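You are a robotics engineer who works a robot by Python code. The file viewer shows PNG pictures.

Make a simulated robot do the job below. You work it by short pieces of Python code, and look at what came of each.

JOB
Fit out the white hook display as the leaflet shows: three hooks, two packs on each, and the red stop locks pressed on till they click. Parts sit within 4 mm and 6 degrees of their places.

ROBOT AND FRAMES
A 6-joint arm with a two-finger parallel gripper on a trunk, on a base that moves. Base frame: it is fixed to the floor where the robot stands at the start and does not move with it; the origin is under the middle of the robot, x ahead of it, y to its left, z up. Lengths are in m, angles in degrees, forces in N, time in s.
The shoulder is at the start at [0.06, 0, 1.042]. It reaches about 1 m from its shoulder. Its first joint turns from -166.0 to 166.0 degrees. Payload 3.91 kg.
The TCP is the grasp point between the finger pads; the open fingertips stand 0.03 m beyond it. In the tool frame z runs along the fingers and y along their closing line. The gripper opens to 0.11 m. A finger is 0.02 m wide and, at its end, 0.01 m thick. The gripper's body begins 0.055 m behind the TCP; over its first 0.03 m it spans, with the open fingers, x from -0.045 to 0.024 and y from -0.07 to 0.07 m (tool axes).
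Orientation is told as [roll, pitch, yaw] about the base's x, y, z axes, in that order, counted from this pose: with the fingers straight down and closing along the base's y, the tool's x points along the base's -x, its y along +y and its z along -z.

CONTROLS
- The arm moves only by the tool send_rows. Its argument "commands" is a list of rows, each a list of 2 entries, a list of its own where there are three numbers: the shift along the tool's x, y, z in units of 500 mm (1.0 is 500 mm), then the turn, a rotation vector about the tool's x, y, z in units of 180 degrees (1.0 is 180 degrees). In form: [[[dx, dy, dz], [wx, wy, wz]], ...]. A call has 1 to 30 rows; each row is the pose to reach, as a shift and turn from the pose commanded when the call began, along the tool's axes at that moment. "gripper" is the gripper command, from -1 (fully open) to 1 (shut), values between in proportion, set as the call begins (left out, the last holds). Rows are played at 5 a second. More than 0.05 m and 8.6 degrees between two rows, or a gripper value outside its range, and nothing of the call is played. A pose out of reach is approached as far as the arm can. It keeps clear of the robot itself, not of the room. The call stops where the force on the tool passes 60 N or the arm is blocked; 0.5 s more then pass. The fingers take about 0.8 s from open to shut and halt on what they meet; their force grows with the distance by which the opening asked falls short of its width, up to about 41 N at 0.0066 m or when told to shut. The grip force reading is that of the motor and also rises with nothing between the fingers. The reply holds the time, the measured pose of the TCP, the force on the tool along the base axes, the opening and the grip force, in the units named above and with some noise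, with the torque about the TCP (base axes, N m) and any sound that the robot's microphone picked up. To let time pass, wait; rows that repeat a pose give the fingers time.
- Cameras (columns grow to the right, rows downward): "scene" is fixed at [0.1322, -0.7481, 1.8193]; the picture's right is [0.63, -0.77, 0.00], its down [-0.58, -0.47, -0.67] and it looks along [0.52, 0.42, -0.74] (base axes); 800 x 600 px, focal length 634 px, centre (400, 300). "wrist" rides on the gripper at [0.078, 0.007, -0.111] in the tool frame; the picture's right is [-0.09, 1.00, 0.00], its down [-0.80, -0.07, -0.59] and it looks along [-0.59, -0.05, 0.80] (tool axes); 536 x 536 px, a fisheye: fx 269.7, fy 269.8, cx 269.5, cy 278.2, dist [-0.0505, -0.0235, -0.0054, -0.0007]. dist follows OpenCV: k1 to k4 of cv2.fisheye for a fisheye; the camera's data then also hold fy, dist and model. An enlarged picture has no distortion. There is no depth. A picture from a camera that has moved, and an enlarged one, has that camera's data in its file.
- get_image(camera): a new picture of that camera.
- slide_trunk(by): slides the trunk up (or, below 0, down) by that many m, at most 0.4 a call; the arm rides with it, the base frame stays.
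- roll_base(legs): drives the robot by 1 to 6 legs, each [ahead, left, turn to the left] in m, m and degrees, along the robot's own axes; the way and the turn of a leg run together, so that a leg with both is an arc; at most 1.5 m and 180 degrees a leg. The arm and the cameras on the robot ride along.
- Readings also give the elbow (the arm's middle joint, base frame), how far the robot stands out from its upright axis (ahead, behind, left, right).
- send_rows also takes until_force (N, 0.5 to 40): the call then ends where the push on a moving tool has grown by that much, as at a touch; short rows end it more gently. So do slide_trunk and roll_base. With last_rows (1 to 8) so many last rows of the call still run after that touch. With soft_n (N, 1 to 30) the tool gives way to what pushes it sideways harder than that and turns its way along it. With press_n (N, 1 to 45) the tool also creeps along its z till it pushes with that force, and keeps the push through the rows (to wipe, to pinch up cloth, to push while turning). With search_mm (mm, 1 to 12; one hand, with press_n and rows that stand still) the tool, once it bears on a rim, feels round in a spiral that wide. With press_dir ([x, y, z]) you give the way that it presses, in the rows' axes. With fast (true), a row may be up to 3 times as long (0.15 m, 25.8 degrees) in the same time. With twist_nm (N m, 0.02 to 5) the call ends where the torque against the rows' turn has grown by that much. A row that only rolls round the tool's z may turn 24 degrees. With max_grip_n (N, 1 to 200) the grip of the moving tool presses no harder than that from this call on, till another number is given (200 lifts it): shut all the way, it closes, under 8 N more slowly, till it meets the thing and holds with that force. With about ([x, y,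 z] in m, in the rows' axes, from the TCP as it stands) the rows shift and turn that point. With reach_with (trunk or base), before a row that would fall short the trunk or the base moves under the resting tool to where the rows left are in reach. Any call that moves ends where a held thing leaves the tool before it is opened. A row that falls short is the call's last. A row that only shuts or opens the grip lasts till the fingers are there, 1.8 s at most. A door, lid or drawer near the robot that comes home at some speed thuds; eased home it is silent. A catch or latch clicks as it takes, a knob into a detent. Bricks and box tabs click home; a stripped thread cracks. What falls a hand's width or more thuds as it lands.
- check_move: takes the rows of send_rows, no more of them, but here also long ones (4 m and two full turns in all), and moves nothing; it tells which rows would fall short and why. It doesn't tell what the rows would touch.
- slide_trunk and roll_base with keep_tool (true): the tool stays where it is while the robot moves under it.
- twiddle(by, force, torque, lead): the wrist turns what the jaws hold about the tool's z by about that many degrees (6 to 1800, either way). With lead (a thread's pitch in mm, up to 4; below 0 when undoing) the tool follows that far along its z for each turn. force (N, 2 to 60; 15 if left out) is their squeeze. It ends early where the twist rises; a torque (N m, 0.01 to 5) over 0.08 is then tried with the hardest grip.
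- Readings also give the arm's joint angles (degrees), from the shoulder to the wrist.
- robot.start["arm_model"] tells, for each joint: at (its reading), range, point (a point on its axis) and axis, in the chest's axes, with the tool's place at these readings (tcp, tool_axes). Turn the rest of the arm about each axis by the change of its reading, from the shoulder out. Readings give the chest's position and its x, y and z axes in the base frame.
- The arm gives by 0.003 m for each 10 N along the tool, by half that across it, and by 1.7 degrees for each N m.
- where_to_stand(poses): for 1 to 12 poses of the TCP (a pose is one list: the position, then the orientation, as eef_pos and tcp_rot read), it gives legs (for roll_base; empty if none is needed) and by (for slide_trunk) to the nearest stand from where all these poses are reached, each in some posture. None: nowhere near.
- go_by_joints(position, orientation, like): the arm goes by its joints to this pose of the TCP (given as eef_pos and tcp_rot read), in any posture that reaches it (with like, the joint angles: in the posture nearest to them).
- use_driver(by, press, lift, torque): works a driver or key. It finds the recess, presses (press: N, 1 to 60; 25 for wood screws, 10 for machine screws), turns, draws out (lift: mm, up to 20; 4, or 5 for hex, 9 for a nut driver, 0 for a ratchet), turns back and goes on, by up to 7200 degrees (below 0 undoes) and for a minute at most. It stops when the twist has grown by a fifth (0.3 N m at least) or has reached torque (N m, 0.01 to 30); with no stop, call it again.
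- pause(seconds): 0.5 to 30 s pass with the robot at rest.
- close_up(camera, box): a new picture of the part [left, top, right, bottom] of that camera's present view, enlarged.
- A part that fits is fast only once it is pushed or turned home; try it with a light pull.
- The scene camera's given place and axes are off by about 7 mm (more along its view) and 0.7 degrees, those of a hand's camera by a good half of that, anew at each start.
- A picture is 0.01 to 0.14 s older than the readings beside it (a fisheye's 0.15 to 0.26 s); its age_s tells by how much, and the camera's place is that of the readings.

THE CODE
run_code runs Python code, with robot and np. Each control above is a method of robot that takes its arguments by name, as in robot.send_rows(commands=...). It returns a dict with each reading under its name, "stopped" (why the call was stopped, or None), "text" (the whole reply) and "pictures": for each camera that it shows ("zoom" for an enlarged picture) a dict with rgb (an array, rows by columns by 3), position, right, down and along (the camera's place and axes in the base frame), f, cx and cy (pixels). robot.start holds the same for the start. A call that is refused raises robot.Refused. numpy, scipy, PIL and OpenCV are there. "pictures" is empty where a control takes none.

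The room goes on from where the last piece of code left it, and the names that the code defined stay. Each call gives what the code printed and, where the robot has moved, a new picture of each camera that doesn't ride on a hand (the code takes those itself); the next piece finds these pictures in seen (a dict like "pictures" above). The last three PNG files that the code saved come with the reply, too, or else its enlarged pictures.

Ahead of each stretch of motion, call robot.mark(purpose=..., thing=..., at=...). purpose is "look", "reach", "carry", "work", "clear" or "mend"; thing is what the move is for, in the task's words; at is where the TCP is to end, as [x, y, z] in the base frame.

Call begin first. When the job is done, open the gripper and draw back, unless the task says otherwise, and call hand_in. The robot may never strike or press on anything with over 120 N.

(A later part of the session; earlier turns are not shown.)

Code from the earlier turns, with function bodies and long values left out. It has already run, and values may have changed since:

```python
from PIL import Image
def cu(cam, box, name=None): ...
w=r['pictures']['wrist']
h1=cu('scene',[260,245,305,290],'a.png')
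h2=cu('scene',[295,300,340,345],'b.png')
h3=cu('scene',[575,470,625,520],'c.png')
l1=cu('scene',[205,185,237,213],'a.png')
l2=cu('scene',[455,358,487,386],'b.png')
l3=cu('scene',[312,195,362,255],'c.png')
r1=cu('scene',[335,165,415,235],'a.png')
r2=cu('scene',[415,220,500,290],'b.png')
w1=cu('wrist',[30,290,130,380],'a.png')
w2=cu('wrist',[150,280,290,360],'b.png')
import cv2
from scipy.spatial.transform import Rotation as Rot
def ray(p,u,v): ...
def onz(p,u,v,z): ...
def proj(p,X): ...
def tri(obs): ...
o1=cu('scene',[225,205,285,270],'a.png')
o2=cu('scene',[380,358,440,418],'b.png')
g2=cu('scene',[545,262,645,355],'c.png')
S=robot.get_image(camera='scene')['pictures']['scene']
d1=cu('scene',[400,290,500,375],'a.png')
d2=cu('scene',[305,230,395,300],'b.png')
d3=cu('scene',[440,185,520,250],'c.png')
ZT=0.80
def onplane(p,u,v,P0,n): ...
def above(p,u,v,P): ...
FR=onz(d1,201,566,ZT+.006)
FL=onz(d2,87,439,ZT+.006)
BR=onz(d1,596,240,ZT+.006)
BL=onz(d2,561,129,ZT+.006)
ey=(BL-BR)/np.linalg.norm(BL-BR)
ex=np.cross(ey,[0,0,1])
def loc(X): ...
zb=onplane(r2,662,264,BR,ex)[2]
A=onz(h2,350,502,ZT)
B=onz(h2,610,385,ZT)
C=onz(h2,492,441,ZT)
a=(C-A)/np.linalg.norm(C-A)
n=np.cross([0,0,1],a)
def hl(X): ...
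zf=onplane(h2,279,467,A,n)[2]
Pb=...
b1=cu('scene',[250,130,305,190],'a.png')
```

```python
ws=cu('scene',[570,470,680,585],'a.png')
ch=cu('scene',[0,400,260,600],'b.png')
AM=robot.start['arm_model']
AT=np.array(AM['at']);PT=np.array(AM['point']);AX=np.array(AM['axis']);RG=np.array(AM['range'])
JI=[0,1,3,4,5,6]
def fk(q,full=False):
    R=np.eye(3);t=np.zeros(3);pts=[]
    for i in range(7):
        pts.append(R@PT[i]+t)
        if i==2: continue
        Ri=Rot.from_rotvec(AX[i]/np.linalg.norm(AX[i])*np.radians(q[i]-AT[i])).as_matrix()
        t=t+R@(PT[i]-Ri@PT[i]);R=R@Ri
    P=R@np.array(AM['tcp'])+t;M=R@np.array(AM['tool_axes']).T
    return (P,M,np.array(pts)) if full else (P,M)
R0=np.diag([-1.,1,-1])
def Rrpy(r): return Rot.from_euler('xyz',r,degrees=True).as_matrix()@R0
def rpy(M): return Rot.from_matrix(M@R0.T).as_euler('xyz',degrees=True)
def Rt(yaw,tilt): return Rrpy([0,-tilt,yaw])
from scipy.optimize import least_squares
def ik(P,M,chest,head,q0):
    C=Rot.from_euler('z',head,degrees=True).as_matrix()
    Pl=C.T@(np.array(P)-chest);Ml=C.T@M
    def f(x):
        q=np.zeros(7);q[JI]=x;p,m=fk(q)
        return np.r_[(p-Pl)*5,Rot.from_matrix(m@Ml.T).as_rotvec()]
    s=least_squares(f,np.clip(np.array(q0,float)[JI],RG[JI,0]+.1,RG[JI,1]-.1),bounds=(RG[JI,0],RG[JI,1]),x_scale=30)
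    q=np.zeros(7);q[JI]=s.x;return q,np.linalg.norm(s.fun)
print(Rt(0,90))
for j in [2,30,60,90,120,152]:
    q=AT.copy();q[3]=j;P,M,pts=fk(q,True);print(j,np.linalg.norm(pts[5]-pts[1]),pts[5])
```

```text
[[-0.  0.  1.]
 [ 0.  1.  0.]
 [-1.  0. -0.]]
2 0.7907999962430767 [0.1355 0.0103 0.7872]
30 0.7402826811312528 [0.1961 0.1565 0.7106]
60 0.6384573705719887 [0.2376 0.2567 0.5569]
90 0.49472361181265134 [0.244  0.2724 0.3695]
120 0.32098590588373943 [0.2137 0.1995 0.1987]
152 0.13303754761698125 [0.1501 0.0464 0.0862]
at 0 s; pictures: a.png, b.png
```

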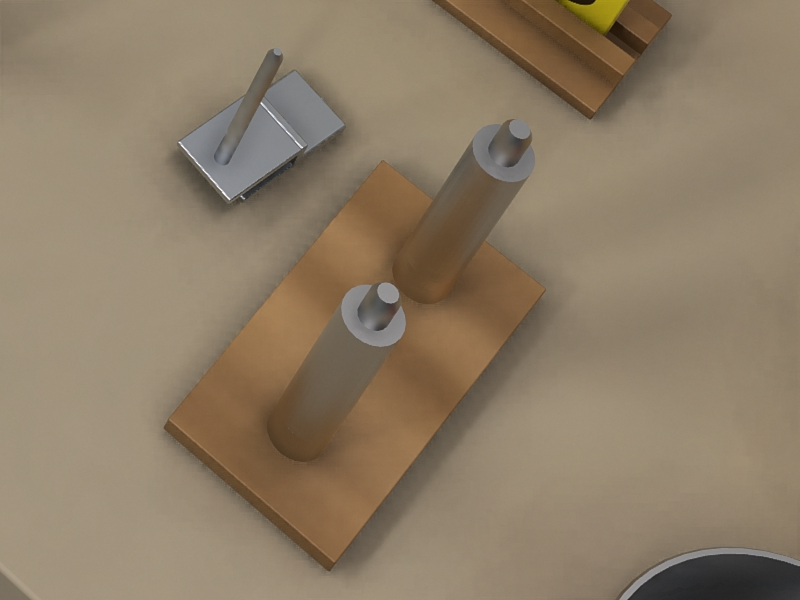

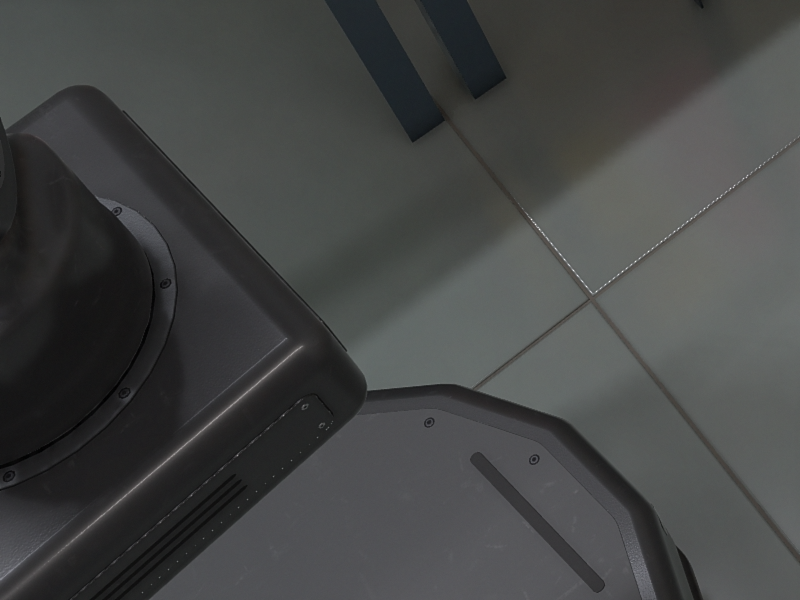

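```python
for b,t in [((424,272),(519,130)),((299,430),(387,293))]:
    B=onz(ws,*b,0.81);print('post',B,above(ws,*t,B))
print('chest',onz(ch,340,350,0.862),onz(ch,90,90,0.862))
B=[onz(b1,*b,ZT) for b in [(297,461),(441,543),(523,489)]]
T=np.array([onz(b1,*t,ZT+.0883) for t in [(244,176),(393,258),(480,206)]]);print('b1',(T[0]+T[2])/2,np.degrees(np.arctan2(*(T[0]-T[1])[1::-1]))-90)
c=(T[0]+T[2])/2;nn=np.cross(T[0]-T[1],[0,0,1]);nn/=np.linalg.norm(nn)
for uv in [(302,75),(388,123),(349,138),(336,134),(363,143)]: print(onplane(b1,*uv,c-nn*.001,nn)-c)
print('L1',onz(l1,388,243,ZT+.02),above(l1,388,243,onz(l1,414,345,ZT)))
print('L2',onz(l2,409,259,ZT+.02),above(l2,409,259,onz(l2,397,356,ZT)))
print('L3',onz(l3,296,177,ZT+.02))
print('edge',onz(S,154,218,ZT),onz(S,570,598,ZT))
YAW=-6.35
def dpt(x,y,z): return np.array([BR[0],BR[1],ZT])+ex*x+ey*y+np.array([0,0,z])
SL=[0.2655,0.1705,0.0755]
def test(base,head,zc,poses):
    chest=np.array([base[0],base[1],zc])
    for n,P,M in poses:
        d=np.array(P)-M[:,2]*.205-chest;az=np.degrees(np.arctan2(d[1],d[0]))-head
        out=[]
        for j5,j6 in [(0,60),(0,-60)]:
            best=min([ik(P,M,chest,head,[-az,20,0,80,j5,j6,j7]) for j7 in (-100,0,100)],key=lambda r:round(r[1],3)*1000+abs(r[0][4])/100)
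            out.append(best)
        q,e=min(out,key=lambda r:round(r[1],3)*1000+abs(r[0][4])/100)
        print(n,np.round(q),round(e,3))
PR=[('H3',[.687,-.704,.88],Rt(-17,0)),('H2',[.653,-.084,.88],Rt(-20,0)),('H1',[.72,.083,.88],Rt(12,0))]+[('hp%d'%i,dpt(-.135,SL[i],.19),Rt(YAW,90)) for i in range(3)]+[('o2',[.645,-.345,.89],Rt(20,35)),('b2',[1.04,-.58,.89],Rt(94.5,35)),('g2',[1.035,-.47,.89],Rt(94.5,35))]+[('pp%d'%i,dpt(-.1,SL[i],.18),Rt(YAW,35)) for i in range(3)]
test((0.29,-0.48),-6,1.04,PR)
PL=[('o1',[.735,.185,.89],Rt(-45,35)),('b1',[.975,.36,.89],Rt(5,35)),('g1',[.9,.07,.89],Rt(-107,35))]+[('pp%d'%i,dpt(-.13,SL[i],.18),Rt(YAW,35)) for i in range(3)]+[('L1',[.82,.39,.835],Rt(0,0)),('L2',[.778,-.398,.835],Rt(-20,0)),('L3',[.94,.14,.835],Rt(0,0))]+[('lp%d'%i,dpt(-.19,SL[i],.19),Rt(YAW,90)) for i in range(3)]
test((0.29,0.15),-6,1.04,PL)
```

```text
post [ 0.6961 -0.7708  0.81  ] [ 0.6961 -0.7711  0.9111]
post [ 0.6268 -0.7632  0.81  ] [ 0.6268 -0.7631  0.9123]
chest [ 0.1675 -0.1439  0.862 ] [0.1664 0.0997 0.862 ]
b1 [0.9777 0.3529 0.8883] -0.5173227038792021
[-0.0009  0.0146  0.0283]
[-0.0012 -0.0166  0.0277]
[-0.001   0.0001  0.0161]
[-0.001   0.005   0.0152]
[-0.001  -0.0052  0.017 ]
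L1 [0.8187 0.3911 0.82  ] [0.8185 0.3908 0.8202]
L2 [ 0.7776 -0.3998  0.82  ] [ 0.7775 -0.3998  0.8201]
L3 [0.9384 0.1397 0.82  ]
edge [0.6724 0.4715 0.8   ] [ 0.5348 -0.7532  0.8   ]
H3 [ 17.  38.   0. 106.  -0.  35.  -6.] 0.0
H2 [-66.  47.   0.  88.  -0.  46.  80.] 0.0
H1 [-68.  64.   0.  49.  -0.  67.  50.] 0.0
hp0 [-70.  56.   0.  78.  76. -76. -44.] 0.0
hp1 [-67.  51.   0.  94.  71. -77. -33.] 0.0
hp2 [-62.  48.   0. 108.  64. -79. -21.] 0.0
o2 [-49.  33.   0. 131.  39. -21. -18.] 0.0
b2 [   6.   72.    0.   30.   33.   89. -111.] 0.0
g2 [  -2.   68.    0.   39.   35.   81. -107.] 0.0
pp0 [-62.  47.   0.  81. -47.  44.  94.] 0.0
pp1 [-55.  39.   0.  97. -55.  35.  99.] 0.0
pp2 [-46.  33.   0. 110. -67.  27. 105.] 0.0
o1 [-28.  39.   0. 128. -94.  32. 157.] 0.0
b1 [-31.  54.   0.  88. -67.  12.  83.] 0.0
g1 [-15.  57.   0.  77. -34.  67. 135.] 0.0
pp0 [ 16.  27.   0. 103.  30.  18. -42.] 0.0
pp1 [ 29.  32.   0.  95.  37.  27. -58.] 0.0
pp2 [ 39.  37.   0.  84.  38.  36. -65.] 0.0
L1 [-41.  54.   0.  83.  -0.  43.  35.] 0.0
L2 [ 40.  69.   0.  46.  -0.  64. -26.] 0.0
L3 [-12.  58.   0.  71.  -0.  51.   6.] 0.0
lp0 [ 25.  52.   0. 135. -24. -96.  -3.] 0.0
lp1 [ 43.  51.   0. 127. -43. -88.   2.] 0.0
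lp2 [ 55.  53.   0. 115. -56. -83.  10.] 0.0
at 0 s; pictures: none, as the robot has not moved
```

```python
wf=cu('wrist',[0,130,160,300],'a.png')
for uv in [(50,225),(25,205),(22,175),(105,291),(310,207),(328,152)]: print(uv,onz(w,*uv,0))
```

```text
(50, 225) [ 0.5106 -1.3653  0.    ]
(25, 205) [ 0.2373 -1.6913  0.    ]
(22, 175) [-0.052  -1.6727  0.    ]
(105, 291) [ 1.1454 -1.041   0.    ]
(310, 207) [0.6911 0.4465 0.    ]
(328, 152) [0.3941 0.5472 0.    ]
at 0 s; pictures: a.png
```

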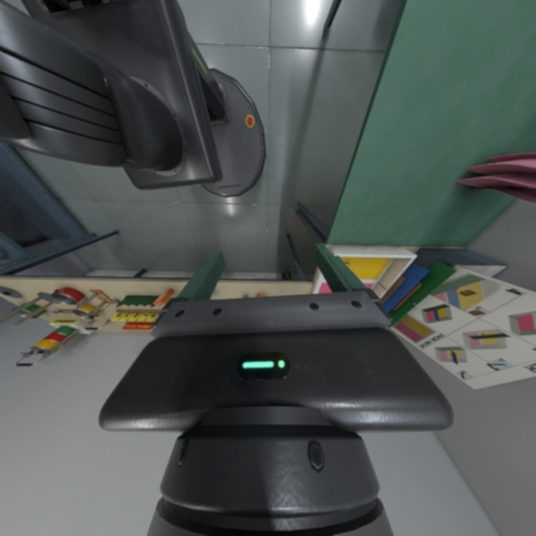

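```python
from scipy.spatial.transform import Slerp
LOG=[]
def show(r):
    print({k:(np.round(r[k],4).tolist() if not isinstance(r[k],(str,type(None))) else r[k]) for k in ['stopped','time','eef_pos','tcp_rot','ft_force','ft_torque','opening','finger_force','joint angles'] if k in r})
    ex_=[l for l in r['text'].split('\n') if l.split(':')[0] not in ('time','eef_pos','tcp_rot','ft_force','ft_torque','opening','finger_force','joint angles','elbow','trunk travel left (down, up)','robot x, y, heading','stands out','chest position','chest axes')]
    if ex_: print('  >>',ex_)
robot.mark(purpose='reach',thing='hook',at=[0.534,-0.207,1.20])
r=robot.roll_base(legs=[[0.29,-0.48,0]])
print(r['text'], r['pictures'].keys())
for i in range(4):
    g=robot.get_image(camera='wrist'); print(g['text'] if i==0 else (g.get('eef_pos'),g.get('tcp_rot'),g.get('time')), g['pictures']['wrist']['position'])
wA=g['pictures']['wrist'];Image.fromarray(wA['rgb']).save('a.png')
```

```text
time: 3.3
eef_pos: [0.5437, -0.2075, 1.202]
tcp_rot: [0.0, 0.1, -0.4]
ft_force: [0.0, 0.2, -0.4]
ft_torque: [-0.02, 0.02, -0.01]
opening: 0.11
finger_force: 0.1
joint angles: [-67.5, 2.0, 0.0, 90.8, 0.0, 87.3, 67.5]
elbow: [0.3436, -0.5112, 1.4743]
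trunk travel left (down, up): [-0.457, 0.083]
robot x, y, heading: [0.2988, -0.4802, -0.4]
stands out: [0.29, 0.28, 0.343, 0.28]
chest position: [0.2987, -0.4792, 1.0428]
chest axes: [[1.0, -0.0078, 0.0004], [0.0078, 1.0, -0.0008], [-0.0004, 0.0008, 1.0]] dict_keys([])
taken [ 0.4644 -0.1997  1.3108]
(None, None, None) [ 0.4644 -0.1997  1.3108]
(None, None, None) [ 0.4644 -0.1997  1.3108]
(None, None, None) [ 0.4644 -0.1997  1.3108]
at 3 s; pictures: scene, a.png
```

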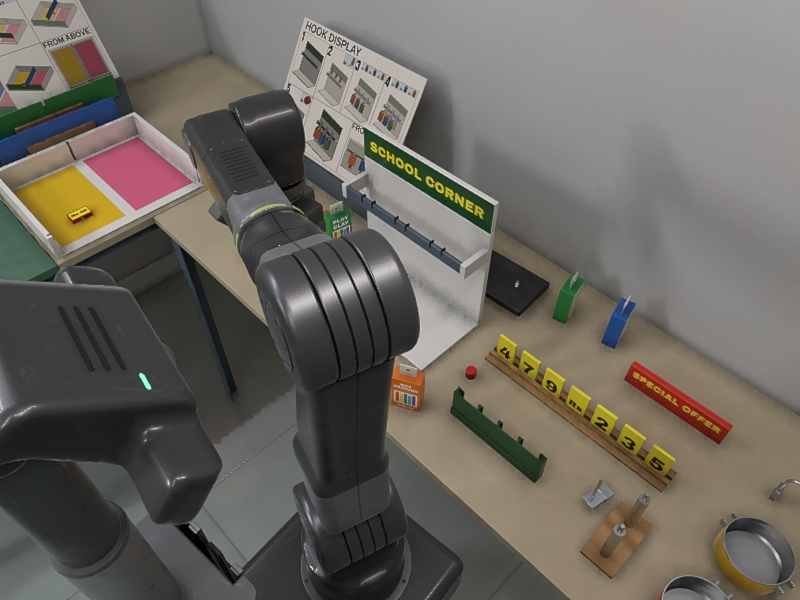

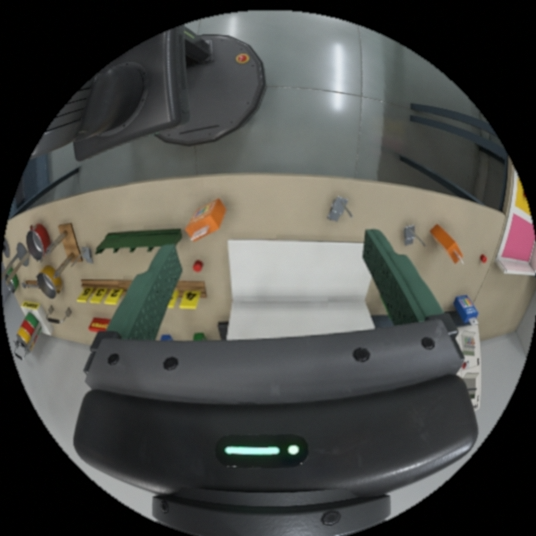

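```python
LAST=r
def wz(X,half,name=None,cam='wrist'):
    p=robot.get_image(camera=cam)['pictures'][cam]
    u,v=proj(p,X)
    return cu(cam,[int(round(u-half)),int(round(v-half)),int(round(u+half)),int(round(v+half))],name)
def mosaic(ps,name,cols=2):
    ims=[p['rgb'] if isinstance(p,dict) else p for p in ps]
    while len(ims)%cols: ims.append(np.zeros_like(ims[0]))
    Image.fromarray(np.vstack([np.hstack(ims[i:i+cols]) for i in range(0,len(ims),cols)])).save(name)
A1=wz([.66,-.084,.83],22);A2=wz([.652,-.343,.86],26);A3=wz([.7776,-.4,.81],22);A4=wz([.73,.13,.84],32)
mosaic([A1,A2,A3,A4],'a.png')
for p in (A1,A2,A3,A4):print(p['f'],p['cx'],p['cy'])
```

```text
1999.5 -287.7 835.8
1999.5 794.6 722.6
1999.5 836.9 379.9
1264.1 -644.3 519.4
at 3 s; pictures: a.png
```

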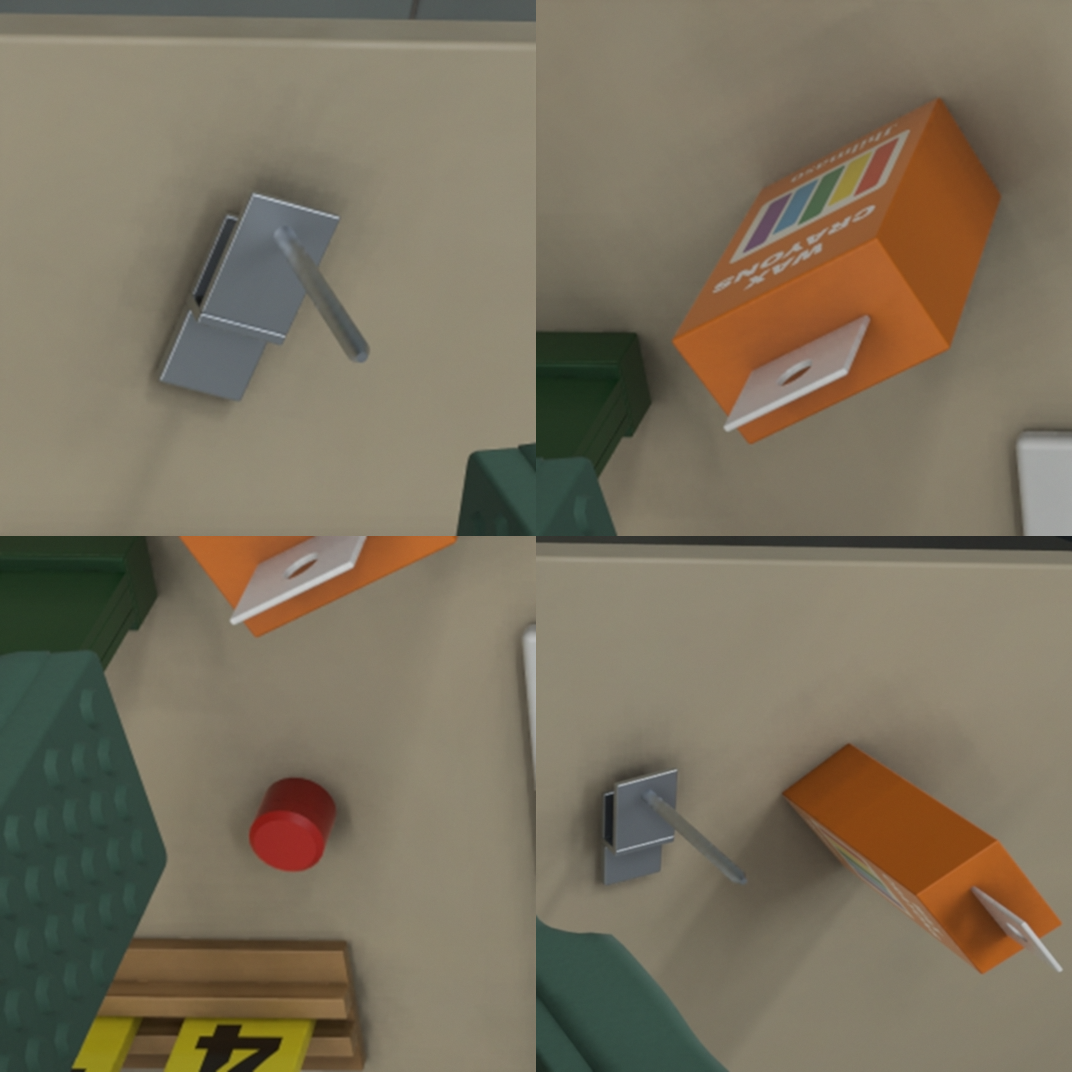

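```python
OBS=[]  # name, picture, u, v
def ob(n,p,u,v,s=1.5): OBS.append((n,{k:v_ for k,v_ in p.items() if k!='rgb'},float(u),float(v),s))
def isscene(p): return abs(p['position'][2]-1.8193)<1e-3
CS=np.zeros(6);CW=np.zeros(6)
def Rc(p):
    R=np.array([p['right'],p['down'],p['along']],float).T;u,_,vt=np.linalg.svd(R);return u@vt
def corr(p,c=None):
    if c is None: c=CS if isscene(p) else CW
    R=Rc(p);q=dict(p);q['position']=np.array(p['position'])+R@c[:3];R2=R@Rot.from_rotvec(c[3:]).as_matrix()
    q['right'],q['down'],q['along']=R2.T;return q
PTS={};EXTRA=[]
def ba(verbose=True):
    global CS,CW
    names=sorted({o[0] for o in OBS if sum(1 for k in OBS if k[0]==o[0])>1})
    O=[o for o in OBS if o[0] in names]
    views=sorted({tuple(o[1]['position']) for o in O if not isscene(o[1])})
    X0=np.array([tri([(corr(o[1]),o[2],o[3]) for o in O if o[0]==n])[0] for n in names])
    nv=len(views);RC=[Rc(o[1]) for o in O]
    def res(x,detail=False):
        cs,cw=x[:6],x[6:12];V=x[12:12+6*nv].reshape(-1,6);X=x[12+6*nv:].reshape(-1,3);out=[]
        cc=np.vstack([cw+V,cs]);RR=Rot.from_rotvec(cc[:,3:]).as_matrix()
        for (n,p,u,v,s),R in zip(O,RC):
            k=-1 if isscene(p) else views.index(tuple(p['position']))
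            c=RR[k].T@(R.T@(X[names.index(n)]-p['position'])-cc[k,:3])
            out.append(np.array([p['cx']+p['f']*c[0]/c[2]-u,p['cy']+p['f']*c[1]/c[2]-v])/s)
        if detail: return out
        D=dict(zip(names,X))
        return np.concatenate(out+[cs/np.r_[.005,.005,.008,[.008]*3],cw/np.r_[.003,.003,.004,[.005]*3],(V/np.r_[[.0004]*3,[.0012]*3]).ravel()]+[np.atleast_1d(e(D,cw)) for e in EXTRA])
    s=least_squares(res,np.r_[CS,CW,np.zeros(6*nv),X0.ravel()],x_scale=1e-3,loss='soft_l1',f_scale=2)
    CS,CW=s.x[:6].copy(),s.x[6:12].copy();X=s.x[12+6*nv:].reshape(-1,3)
    sd=np.sqrt(np.diag(np.linalg.inv(s.jac.T@s.jac)))
    PTS.update(zip(names,X))
    print('CS',CS*1000,'\nCW',CW*1000,'sd',sd[6:12]*1000,'cost',s.cost)
    for n,x,d in zip(names,X,sd[12+6*nv:].reshape(-1,3)):
        if verbose is True or (verbose and any(n.startswith(k) for k in verbose)): print(n,x,np.round(d*1000,1))
    for o,e in zip(O,res(s.x,True)):
        if np.linalg.norm(e)>2.5: print('  big',o[0],isscene(o[1]),o[2],o[3],e*o[4])
ob('H2tip',h2,241,77);ob('H2tip',A1,362,353)
ob('H2a',h2,217,367);ob('H2a',A1,339,217)
ob('H2b',h2,279,467);ob('H2b',A1,254,194)
ob('H2t',h2,607,369);ob('H2t',A1,161,381)
ob('H1tip',h1,262,72);ob('H1tip',A4,742-536,878-536)
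ob('H1a',h1,243,404);ob('H1a',A4,677-536,770-536);ob('H1a',w2,301,303)
ob('H1b',h1,361,451);ob('H1b',A4,617-536,785-536);ob('H1b',w2,272,312)
for n,a_,b_ in [('o2a',(217,466),(939,98)),('o2b',(494,545),(763,189)),('o2T0',(212,196),(877,237)),('o2T1',(506,277),(673,342)),('o2T2',(554,150),(750,444)),('o2T3',(264,70),(949,347))]:
    ob(n,o2,*a_);ob(n,A2,b_[0]-536,b_[1])
ob('o2a',w1,440,160)
for n,a_,b_ in [('o1a',(345,543),(849,744)),('o1b',(464,536),(783,794)),('o1T0',(281,276),(997,841)),('o1T1',(405,269),(919,896)),('o1T2',(416,118),(983,974)),('o1T3',(294,126),(1062,922))]:
    ob(n,o1,*a_);ob(n,A4,b_[0]-536,b_[1]-536)
ob('o1a',w2,398,289);ob('o1b',w2,375,308)
ob('L2',l2,409,259);ob('L2',A3,286,842-536)
ba()
F1=cu('wrist',[140,232,200,292]);F2=cu('wrist',[345,215,405,275]);mosaic([F1,F2],'a.png');RF0=LAST
```

```text
CS [-1.4251 -4.3911 -4.3014  2.7552 -2.6118  0.1482] 
CW [-0.8441 -0.9561  1.9134 -0.7457  1.0158  3.0916] sd [2.8758 2.7994 3.8109 3.7301 3.5377 2.6129] cost 9.811251624203035
H1a [0.7127 0.1039 0.8174] [4.1 4.2 4.4]
H1b [0.7168 0.0796 0.8188] [4.1 4.2 4.4]
H1tip [0.7212 0.0916 0.8945] [4.5 5.1 5.7]
H2a [ 0.6515 -0.0615  0.8187] [4.  4.  4.8]
H2b [ 0.6436 -0.0828  0.8182] [4.  3.9 4.8]
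H2t [ 0.6954 -0.1019  0.808 ] [4.1 4.  4.9]
H2tip [ 0.655  -0.0747  0.8923] [3.9 3.8 4.6]
L2 [ 0.7795 -0.3929  0.8243] [4.3 3.7 5.1]
o1T0 [0.7132 0.1784 0.8952] [ 8.  11.5 12.1]
o1T1 [0.7409 0.1683 0.8841] [6.5 8.3 8.9]
o1T2 [0.7727 0.1972 0.8948] [ 7.8 10.1 10.2]
o1T3 [0.7526 0.2191 0.8935] [13.3 19.4 19.1]
o1a [0.7137 0.1799 0.8054] [4.2 4.3 4.5]
o1b [0.7339 0.1587 0.8059] [4.2 4.3 4.5]
o2T0 [ 0.6298 -0.3159  0.8925] [3.8 3.4 4.5]
o2T1 [ 0.6494 -0.3675  0.8928] [3.8 3.4 4.6]
o2T2 [ 0.6765 -0.3572  0.8928] [3.9 3.4 4.6]
o2T3 [ 0.657  -0.3056  0.893 ] [3.8 3.4 4.5]
o2a [ 0.6296 -0.3159  0.8048] [4.  3.6 4.9]
o2b [ 0.6491 -0.3671  0.8044] [4.  3.6 5. ]
at 3 s; pictures: a.png
```

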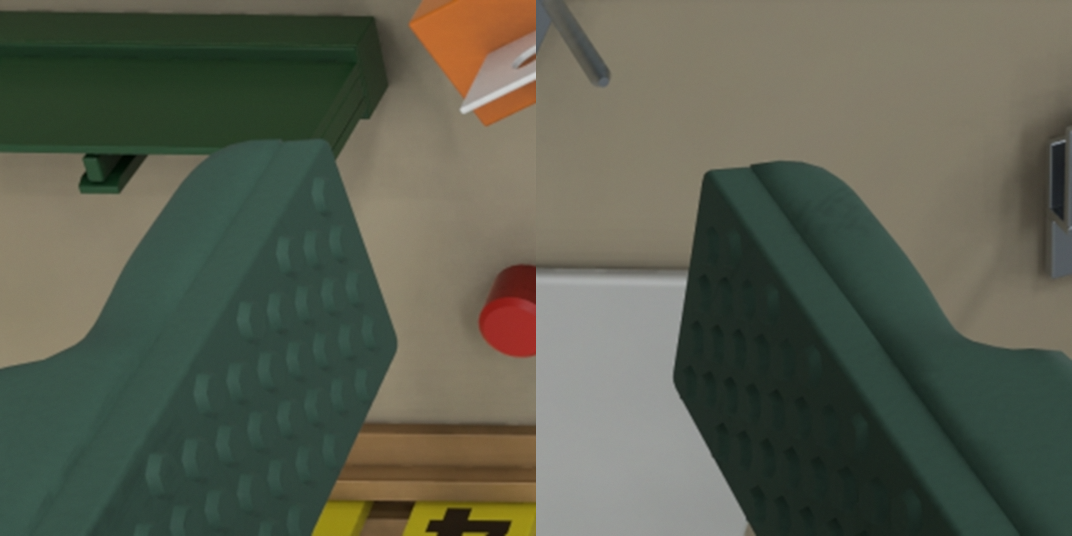

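```python
def pose(r): return np.array(r['eef_pos'],float),Rrpy(r['tcp_rot'])
for rr,p in [(robot.start,w),(LAST,wA)]:
    P,M=pose(rr);print(M.T@(p['position']-P));print(M.T@Rc(p))
Ry=Rot.from_euler('z',5,degrees=True).as_matrix()
th=np.radians(36.5)
RTC=Ry@np.array([[0,1,0],[-np.cos(th),0,-np.sin(th)],[-np.sin(th),0,np.cos(th)]]).T
PTC=np.array([0.0785,0.0069,-0.111]);print(RTC)
def intool(p):
    q=dict(p);q['position']=PTC;q['right'],q['down'],q['along']=RTC.T;return q
for p,uv,y in [(F1,(330,139),-.055),(F1,(399,345),-.055),(F2,(705-536,170),.055),(F2,(672-536,381),.055),(F1,(75,520),-.055),(F1,(312,530),-.055),(F2,(935-536,500),.055),(F2,(752-536,530),.055)]:
    print(onplane(intool(p),*uv,[0,y,0],[0,1,0]),onz(intool(p),*uv,.03))
```

```text
[ 0.0789  0.008  -0.1105]
[[-0.0889 -0.8003 -0.5929]
 [ 0.996  -0.0721 -0.052 ]
 [-0.0011 -0.5952  0.8036]]
[ 0.0795  0.0072 -0.1087]
[[-0.0891 -0.7998 -0.5936]
 [ 0.996  -0.0712 -0.0535]
 [ 0.0006 -0.596   0.8029]]
[[-0.0872 -0.8008 -0.5926]
 [ 0.9962 -0.0701 -0.0518]
 [ 0.     -0.5948  0.8039]]
[ 0.01   -0.055   0.0222] [ 0.006  -0.0586  0.03  ]
[-0.0089 -0.055   0.0217] [-0.0144 -0.0589  0.03  ]
[0.0116 0.055  0.0193] [0.0061 0.059  0.03  ]
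[-0.0074  0.055   0.0196] [-0.0143  0.0588  0.03  ]
[ 0.0116 -0.055  -0.025 ] [-0.0312 -0.0946  0.03  ]
[-0.0089 -0.055  -0.0017] [-0.0343 -0.073   0.03  ]
[ 0.0117  0.055  -0.0238] [-0.0295  0.0847  0.03  ]
[-0.0076  0.055  -0.0007] [-0.0315  0.0684  0.03  ]
at 3 s; pictures: none, as the robot has not moved
```

```python
def gcmd(wd): return float(np.clip(1-2*wd/0.11,-1,1))
def campose():
    p=robot.get_image(camera='wrist')['pictures']['wrist']
    M=Rc(p)@RTC.T; return p['position']-M@PTC,M
def avgpose(a,b,wt=.5):
    return a[0]*(1-wt)+b[0]*wt, a[1]@Rot.from_rotvec(wt*Rot.from_matrix(a[1].T@b[1]).as_rotvec()).as_matrix()
CUR=avgpose(pose(LAST),campose())
def plan(wps,v=0.04,wv=7.5,blend=0.03,acc=3,start=None):
    st=start or CUR
    Ps=[st[0]]+[np.array(w_[0],float) for w_ in wps];Ms=[st[1]]
    for w_ in wps: Ms.append(Ms[-1] if w_[1] is None else w_[1])
    L=[max(np.linalg.norm(Ps[i+1]-Ps[i])/v,np.degrees(Rot.from_matrix(Ms[i].T@Ms[i+1]).magnitude())/wv,1e-4) for i in range(len(wps))]
    s=np.r_[0,np.cumsum(L)];sl=Slerp(s,Rot.from_matrix(np.array(Ms)));Ps=np.array(Ps)
    def lin(t): t=min(max(t,0),s[-1]);return np.array([np.interp(t,s,Ps[:,k]) for k in range(3)]),sl(t).as_matrix()
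    def at(t):
        for i in range(1,len(s)-1):
            b=min(blend/v,L[i-1]/2,L[i]/2)
            if abs(t-s[i])<b:
                u=(t-s[i]+b)/(2*b);a_,m_,c_=lin(s[i]-b),lin(s[i]),lin(s[i]+b)
                return avgpose(avgpose(a_,m_,u),avgpose(m_,c_,u),u)
        return lin(t)
    n=1
    while True:
        sp=np.array([min(1,(i+.5)/acc,(n-i-.5)/acc) for i in range(n)])
        if sp.sum()>=s[-1]: break
        n+=1
    return [at(t) for t in np.cumsum(sp)/sp.sum()*s[-1]]
def torows(path):
    P,M=CUR
    return [[(M.T@(p-P)/0.5).tolist(),(Rot.from_matrix(M.T@m).as_rotvec()/np.pi).tolist()] for p,m in path]
def after(r,tgt=None):
    global LAST,CUR
    LAST=r;meas=avgpose(pose(r),campose())
    if tgt is not None and not r['stopped'] and np.linalg.norm(meas[0]-tgt[0])<.004:
        print('  dev mm',np.round((meas[0]-tgt[0])*1000,1),'deg',np.round(np.degrees(Rot.from_matrix(meas[1]@tgt[1].T).as_rotvec()),2))
        CUR=avgpose(tgt,meas,.5)
    else: CUR=meas
    show(r);return r
def play(path,**kw):
    assert len(path)<=30,len(path)
    return after(robot.send_rows(commands=torows(path),**kw),path[-1])
def go(wps,v=0.04,wv=7.5,blend=0.03,acc=3,**kw): return play(plan(wps,v,wv,blend,acc),**kw)
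def simj(path,every=1):
    q=np.array(LAST['joint angles'],float);ch_=np.array(LAST['chest position']);hd=LAST['robot x, y, heading'][2];mx=0
    for i,(p,m) in enumerate(path):
        q2,e=ik(p,m,ch_,hd,q);d=np.abs(q2-q).max();q=q2;mx=max(mx,d)
        if i%every==0 or i==len(path)-1 or e>.002: print(i,np.round(p,3),np.round(q),round(d),round(e,3))
    print('max step',round(mx))
tg=[0.655,-0.075,0.94]
robot.mark(purpose='reach',thing='hook',at=[0.655,-0.075,0.88])
go([(tg,Rt(-20.6,0))],gripper=gcmd(.03))
B1=wz([.66,-.077,.85],50,'a.png')
B2=wz([.66,-.077,.815],28);B3=wz([.655,-.075,.905],42);mosaic([B2,B3],'b.png')
Image.fromarray(robot.get_image(camera='wrist')['pictures']['wrist']['rgb']).save('a.png')
```

```text
dev mm [0.9 0.3 0.5] deg [-0.25 -0.14  0.25]
{'stopped': None, 'time': 6.6, 'eef_pos': [0.6567, -0.0746, 0.9401], 'tcp_rot': [-0.2, -0.2, -20.3], 'ft_force': [0.2, 0.0, -0.6], 'ft_torque': [0.02, 0.0, 0.01], 'opening': 0.0302, 'finger_force': 0.1, 'joint angles': [-61.5, 40.2, 0.0, 86.9, -0.3, 53.0, 81.6]}
  >> ["joints allow a turn about the tool's z of: [90.0, -250.0]"]
at 7 s; pictures: scene, b.png, a.png
```

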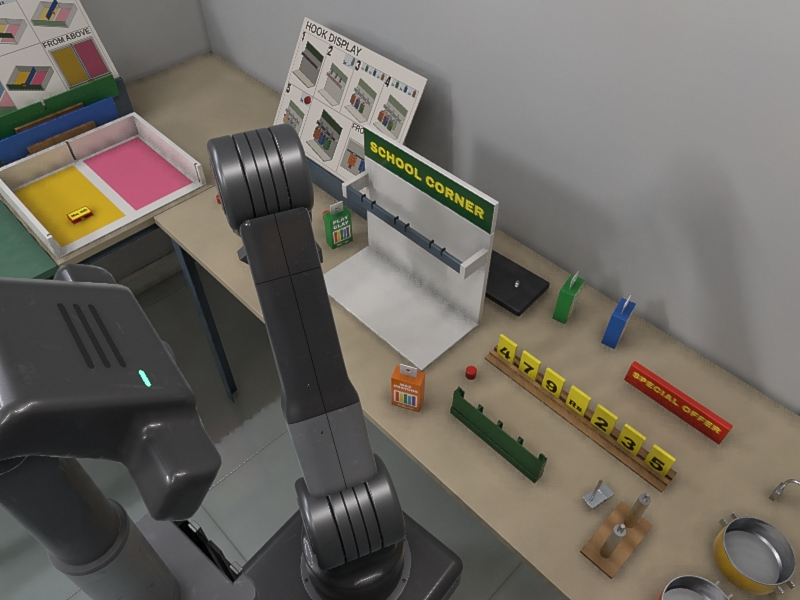

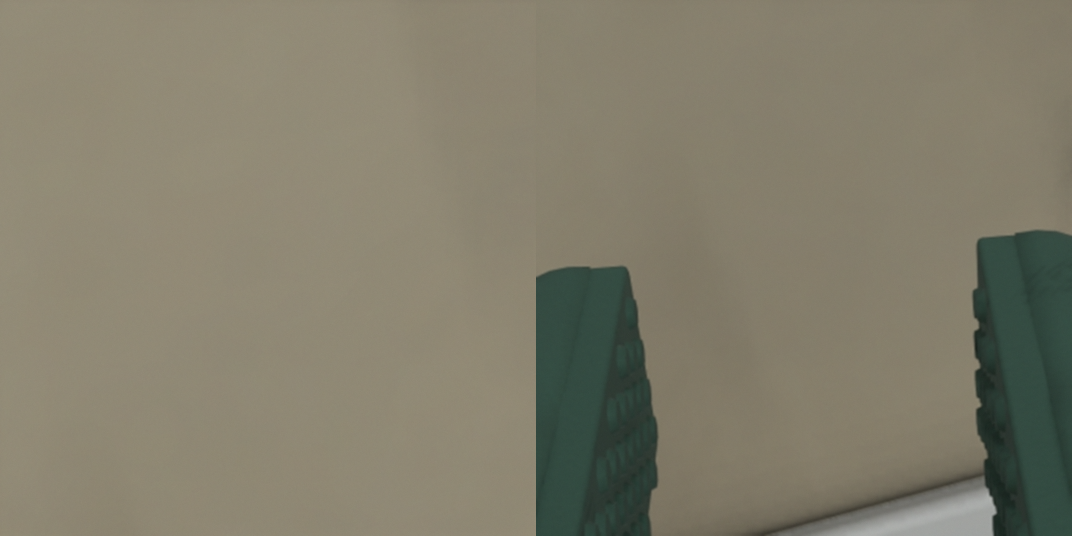

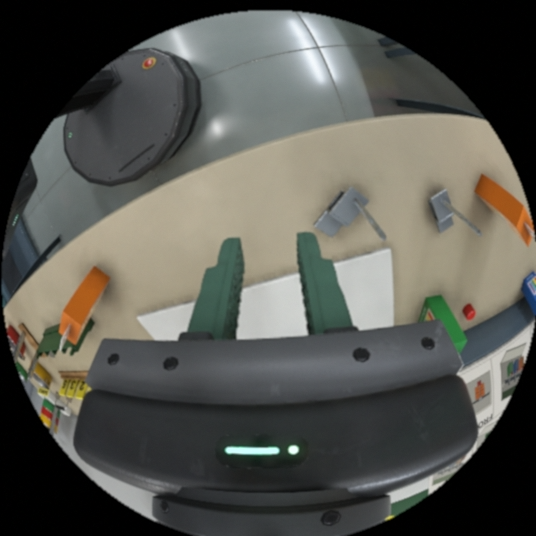

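```python
def overlay(p,pts,name=None,col=(255,0,255),rad=4):
    im=np.ascontiguousarray(p['rgb']).copy();q=corr(p)
    for X in pts:
        u,v=proj(q,X)
        if abs(u)<3000 and abs(v)<3000: cv2.circle(im,(int(round(u*16)),int(round(v*16))),rad*16,col,1,cv2.LINE_AA,4)
    if name: Image.fromarray(im).save(name)
    return im
wB=robot.get_image(camera='wrist')['pictures']['wrist']
im=overlay(wB,list(PTS.values())+[FL,FR]);Image.fromarray(im).resize((1072,1072)).save('a.png')
B1=cu('wrist',[308,172,392,256],'b.png')
B2=cu('wrist',[424,180,486,242],'c.png')
print(onz(corr(wB),384,237,.892),onz(corr(wB),355,201,.818),wB['age_s'])
print(LAST['text'])
```

```text
[ 0.6919 -0.0036  0.892 ] [ 0.6928 -0.0046  0.818 ] 0.201
time: 6.6
eef_pos: [0.6567, -0.0746, 0.9401]
tcp_rot: [-0.2, -0.2, -20.3]
ft_force: [0.2, 0.0, -0.6]
ft_torque: [0.02, 0.0, 0.01]
opening: 0.0302
finger_force: 0.1
joint angles: [-61.5, 40.2, 0.0, 86.9, -0.3, 53.0, 81.6]
elbow: [0.4734, -0.2719, 1.4027]
joints allow a turn about the tool's z of: [90.0, -250.0]
trunk travel left (down, up): [-0.457, 0.083]
robot x, y, heading: [0.2988, -0.4802, -0.4]
stands out: [0.403, 0.28, 0.496, 0.28]
chest position: [0.2986, -0.4775, 1.0423]
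chest axes: [[1.0, -0.0077, -0.0004], [0.0077, 1.0, -0.0014], [0.0004, 0.0014, 1.0]]
at 7 s; pictures: a.png, b.png, c.png
```

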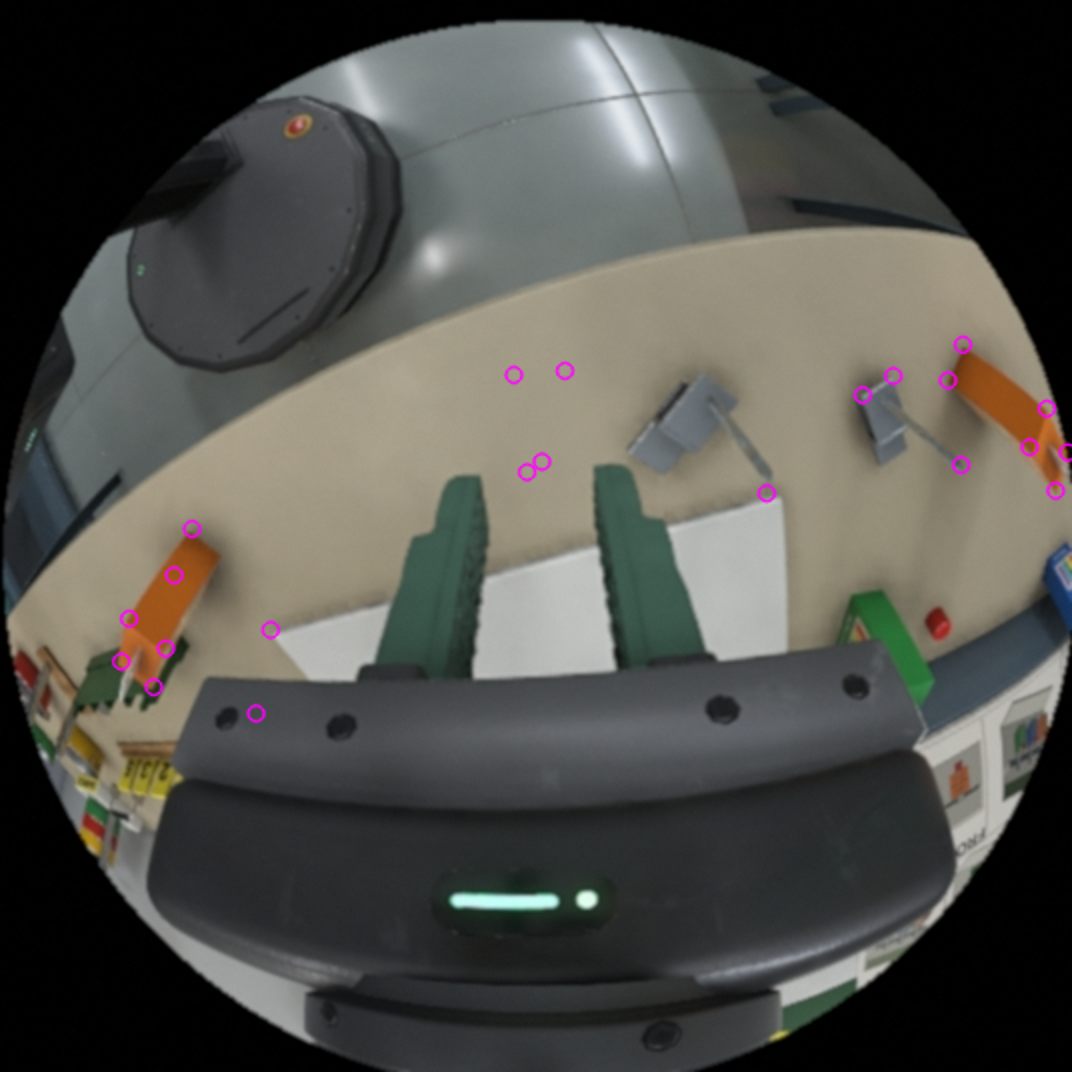

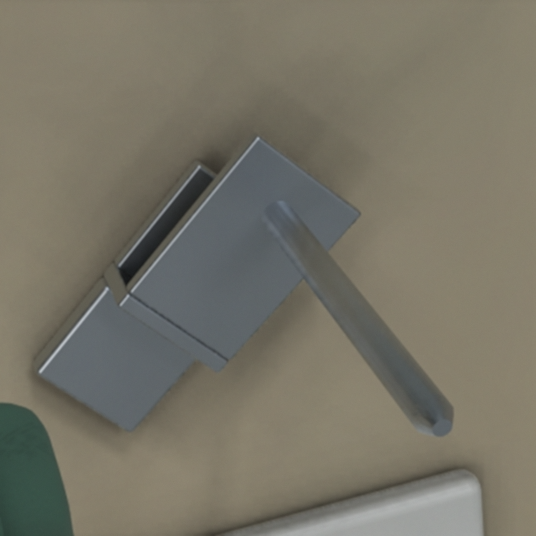

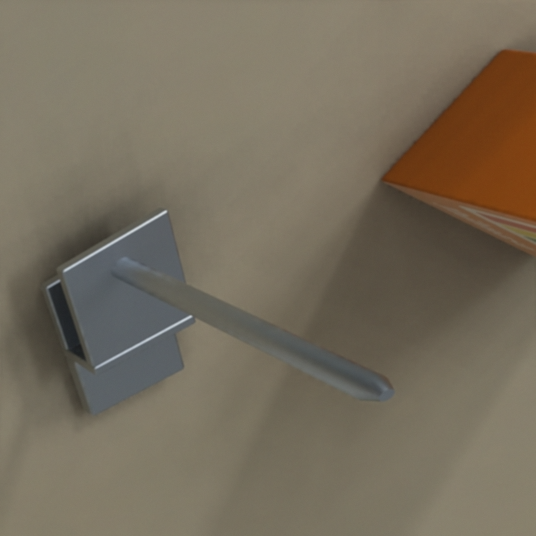

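```python
ob('H1tip',B2,390,393,2);ob('H1a',B2,167,210,2);ob('H1b',B2,60,270,2);ob('o1a',B2,504,48,2);ob('o1b',B2,382,180,2)
B4=wz([.652,-.335,.86],42);B5=wz([.94,.146,.815],25);mosaic([B4,B5],'a.png')
B6=cu('wrist',[455,350,530,425],'b.png')
```

```text
at 7 s; pictures: a.png, b.png
```

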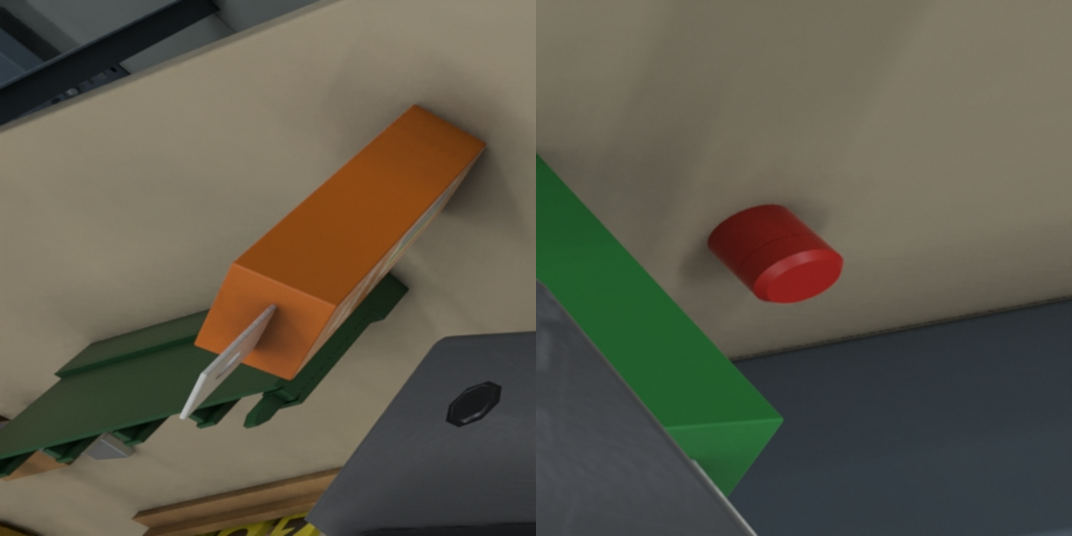

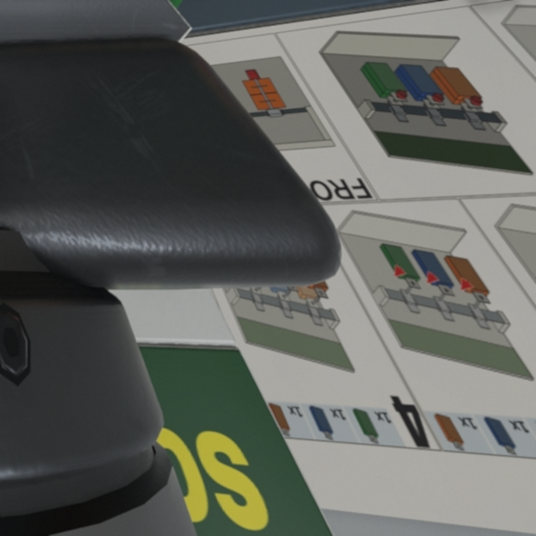

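```python
ob('o2a',B4,415,104);ob('o2T0',B4,234,264);ob('o2T3',B4,336,306);ob('o2T2',B4,292,380);ob('o2T1',B4,195,345)
ob('L3',B5,806-536,280);ob('L3',l3,296,177,4)
FING=[(F1,(330,139),1,-1,.11),(F1,(399,345),-1,-1,.11),(F2,(169,170),1,1,.11),(F2,(136,381),-1,1,.11),(B3,(92,266),1,-1,.0301),(B3,(442,238),1,1,.0301)]
def fing(D,cw,ret=False):
    A=[];b=[];o=PTC+RTC@cw[:3];R=RTC@Rot.from_rotvec(cw[3:]).as_matrix()
    for p,(u,v),sx,sy,op in FING:
        d=R@np.array([(u-p['cx'])/p['f'],(v-p['cy'])/p['f'],1]);d/=np.linalg.norm(d);M=(np.eye(3)-np.outer(d,d))/.0002
        A.append(M@np.diag([sx,sy,1.]));b.append(M@(o-[0,sy*op/2,0]))
    sg=np.array([.0003,.0005,.004]);A.append(np.diag(1/sg));b.append(np.array([.0097,.0005,.028])/sg)
    A=np.vstack(A);b=np.concatenate(b);x=np.linalg.lstsq(A,b,rcond=None)[0]
    return x if ret else A@x-b
def level(D,cw):
    z=np.array([D['o2a'][2],D['o2b'][2],D['o1a'][2],D['o1b'][2],D['H1a'][2]-.0148,D['H2a'][2]-.0148,D['L2'][2]-.02,D['L3'][2]-.02]);return (z-z.mean())/.0004
EXTRA[:]=[fing,level]
import inspect
ba(['H1','o2a','o1a','L']);print(fing(None,CW,True),fing(None,CW).round(1))
```

```text
CS [-7.0377 -6.5759 -2.5186  2.1047  1.4283 -1.7331] 
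CW [-0.5836 -2.5343  2.6632 -4.0115  0.6612  2.4921] sd [0.3054 1.616  2.2098 1.9035 1.7708 1.3517] cost 21.513221288944525
H1a [0.7115 0.101  0.8211] [0.9 1.  2.9]
H1b [0.7164 0.078  0.8209] [1.  1.1 3.1]
H1tip [0.7206 0.0904 0.8965] [1.7 1.8 3.4]
L2 [ 0.7795 -0.392   0.8266] [1.1 0.8 2.9]
L3 [0.9409 0.1482 0.8266] [1.9 1.5 2.9]
o1a [0.7138 0.1786 0.8066] [1.  1.2 2.9]
o2a [ 0.6299 -0.3152  0.8067] [0.8 0.7 2.9]
  big H1a False 301.0 303.0 [-2.6474  3.3192]
[0.0097 0.0008 0.0262] [-0.2 -0.6 -0.4 -0.4  0.7  0.1  0.2 -0.3  0.2  0.3  0.3  0.1 -0.1  0.1
 -0.   0.  -0.1  0.  -0.   0.7 -0.5]
at 7 s; pictures: none, as the robot has not moved
```

```python
HK=dict(a=(-7.5,11.4,14.9),b=(-7.5,-11.4,14.9),wl=(26.6,11.4,14.9),wr=(26.6,-11.4,14.9),tl=(47,11.4,5.2),tr=(47,-11.4,5.2),tip=(0,0,89))
HK={k:np.array(v)/1000 for k,v in HK.items()}
def Rz(a): return Rot.from_euler('z',a,degrees=True).as_matrix()
def fitflat(model,obs,x0,zs=.002):
    ob_=[(corr(p),model[k],np.array(uv)) for p,D in obs for k,uv in D.items()]
    def f(x): return np.concatenate([proj(q,x[:3]+Rz(x[3])@m)-uv for q,m,uv in ob_]+[[(x[2]-ZT)/zs]])
    s=least_squares(f,[x0[0],x0[1],ZT,x0[2]],x_scale=[.001,.001,.001,1]);print('fit',s.x,'res',np.round(s.fun,1));return s.x
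ZT=0.8066
X=fitflat(HK,[(B1,dict(b=(257,136),a=(361,212),wl=(216,371),wr=(121,306),tr=(38,374),tl=(127,432),tip=(442,427)))],(.69,0,-50))
X1=fitflat(HK,[(B2,dict(b=(60,270),a=(167,210),tr=(92,414),tl=(184,367),tip=(390,393))),(h1,dict(a=(243,404),b=(361,451),wr=(476,321),wl=(358,275),tip=(262,72)))],(.72,0.09,12))
X3=fitflat(HK,[(h3,dict(a=(187,328),b=(309,460),wr=(488,334),tl=(458,159),tr=(574,287),tip=(418,119)))],(.69,-.7,-17),zs=.0005)
simj(plan([([X[0],X[1],.94],Rt(X[3],0))]),3)
```

```text
fit [  0.6891  -0.0044   0.8082 -58.2   ] res [ 1.1  0.8 -1.9  0.8  0.4  0.8 -2.7  0.3 -1.4 -1.5  3.3 -0.4  1.  -0.8
  0.8]
fit [ 0.7193  0.0884  0.8097 12.4391] res [ 2.  -0.3 -1.7 -1.1  1.1  0.6 -0.7  0.1 -2.4  0.8  0.9  0.9 -2.1 -1.3
 -1.9 -2.   2.2  0.4 -1.   0.2  1.5]
fit [  0.6884  -0.697    0.8069 -17.8256] res [ 4.2 -0.3 -0.6  0.2 -1.  -1.9 -1.   1.5  0.3  0.6 -1.8  0.1  0.6]
0 [ 0.656 -0.073  0.94 ] [-62.  41.   0.  86.  -0.  53.  83.] 1 0.0
3 [ 0.669 -0.046  0.94 ] [-62.  43.   0.  81.  -0.  56.  98.] 6 0.0
6 [ 0.685 -0.012  0.94 ] [-62.  47.   0.  73.  -0.  59. 116.] 5 0.0
8 [ 0.689 -0.004  0.94 ] [-62.  48.   0.  72.  -0.  60. 120.] 1 0.0
max step 6
at 7 s; pictures: none, as the robot has not moved
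```

```python
robot.mark(purpose='reach',thing='hook',at=[0.689,-0.0044,0.885])
go([([X[0],X[1],.935],Rt(X[3],0))])
def hookpts(x): return [x[:3]+Rz(x[3])@m for m in HK.values()]
C1=wz(X[:3]+[0,0,.05],45,'a.png');overlay(C1,hookpts(X),'b.png')
```

```text
dev mm [ 1.5 -0.5 -0.2] deg [ 0.04 -0.01  0.04]
{'stopped': None, 'time': 8.6, 'eef_pos': [0.6907, -0.0057, 0.9354], 'tcp_rot': [0.0, -0.1, -58.2], 'ft_force': [0.2, -0.5, -0.4], 'ft_torque': [0.02, 0.04, -0.01], 'opening': 0.0302, 'finger_force': 0.0, 'joint angles': [-61.8, 48.1, 0.0, 72.2, 0.1, 59.6, 119.5]}
  >> ["joints allow a turn about the tool's z of: [50.0, -290.0]"]
at 9 s; pictures: scene, a.png, b.png
```

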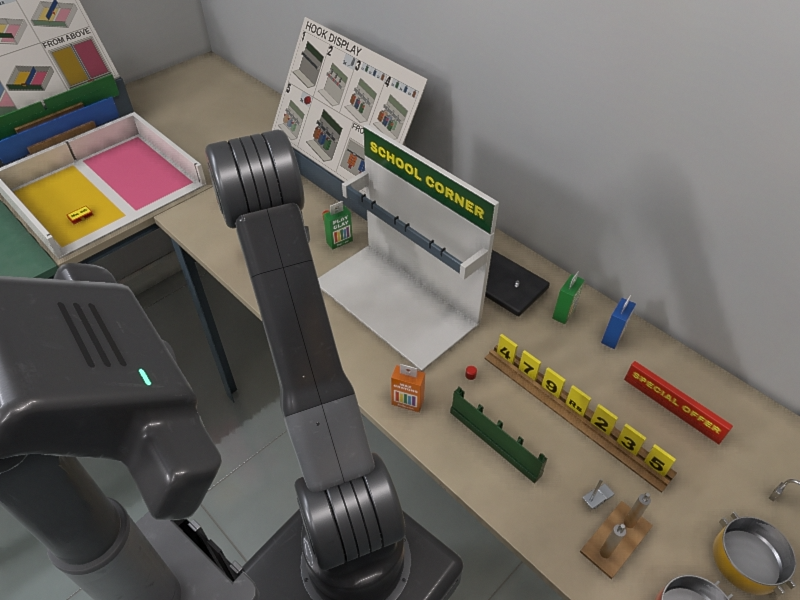

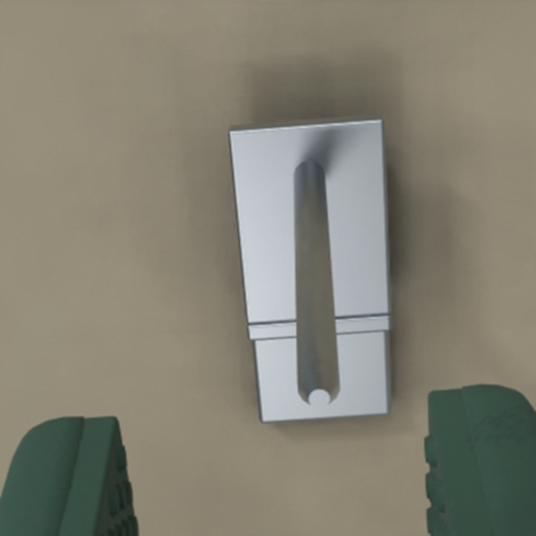

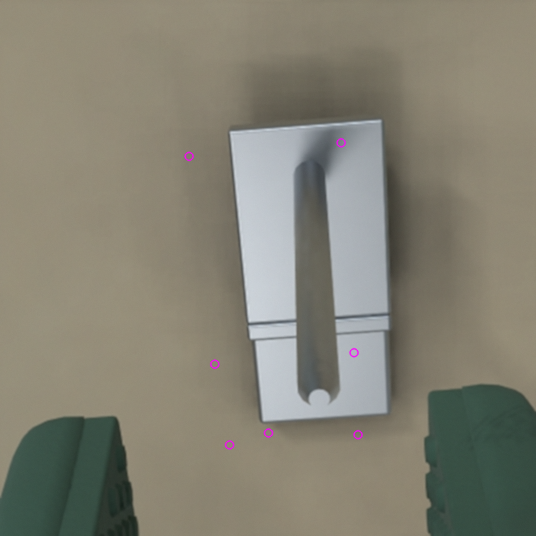

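```python
C2=wz(X[:3]+[0,0,.05],45);
wC=robot.get_image(camera='wrist')['pictures']['wrist']
print(C1['position'],C2['position'],C1['age_s'],C2['age_s'])
C3=wz([.652,-.335,.86],42);C4=wz(X1[:3]+[0,0,.05],40)
mosaic([overlay(C2,hookpts(X)),overlay(C3,list(PTS.values())),overlay(C4,hookpts(X1)),overlay(wC,list(PTS.values()))],'a.png')
```

```text
[0.655  0.0657 1.0455] [0.655  0.0657 1.0455] 0.188 0.188
at 9 s; pictures: a.png
```

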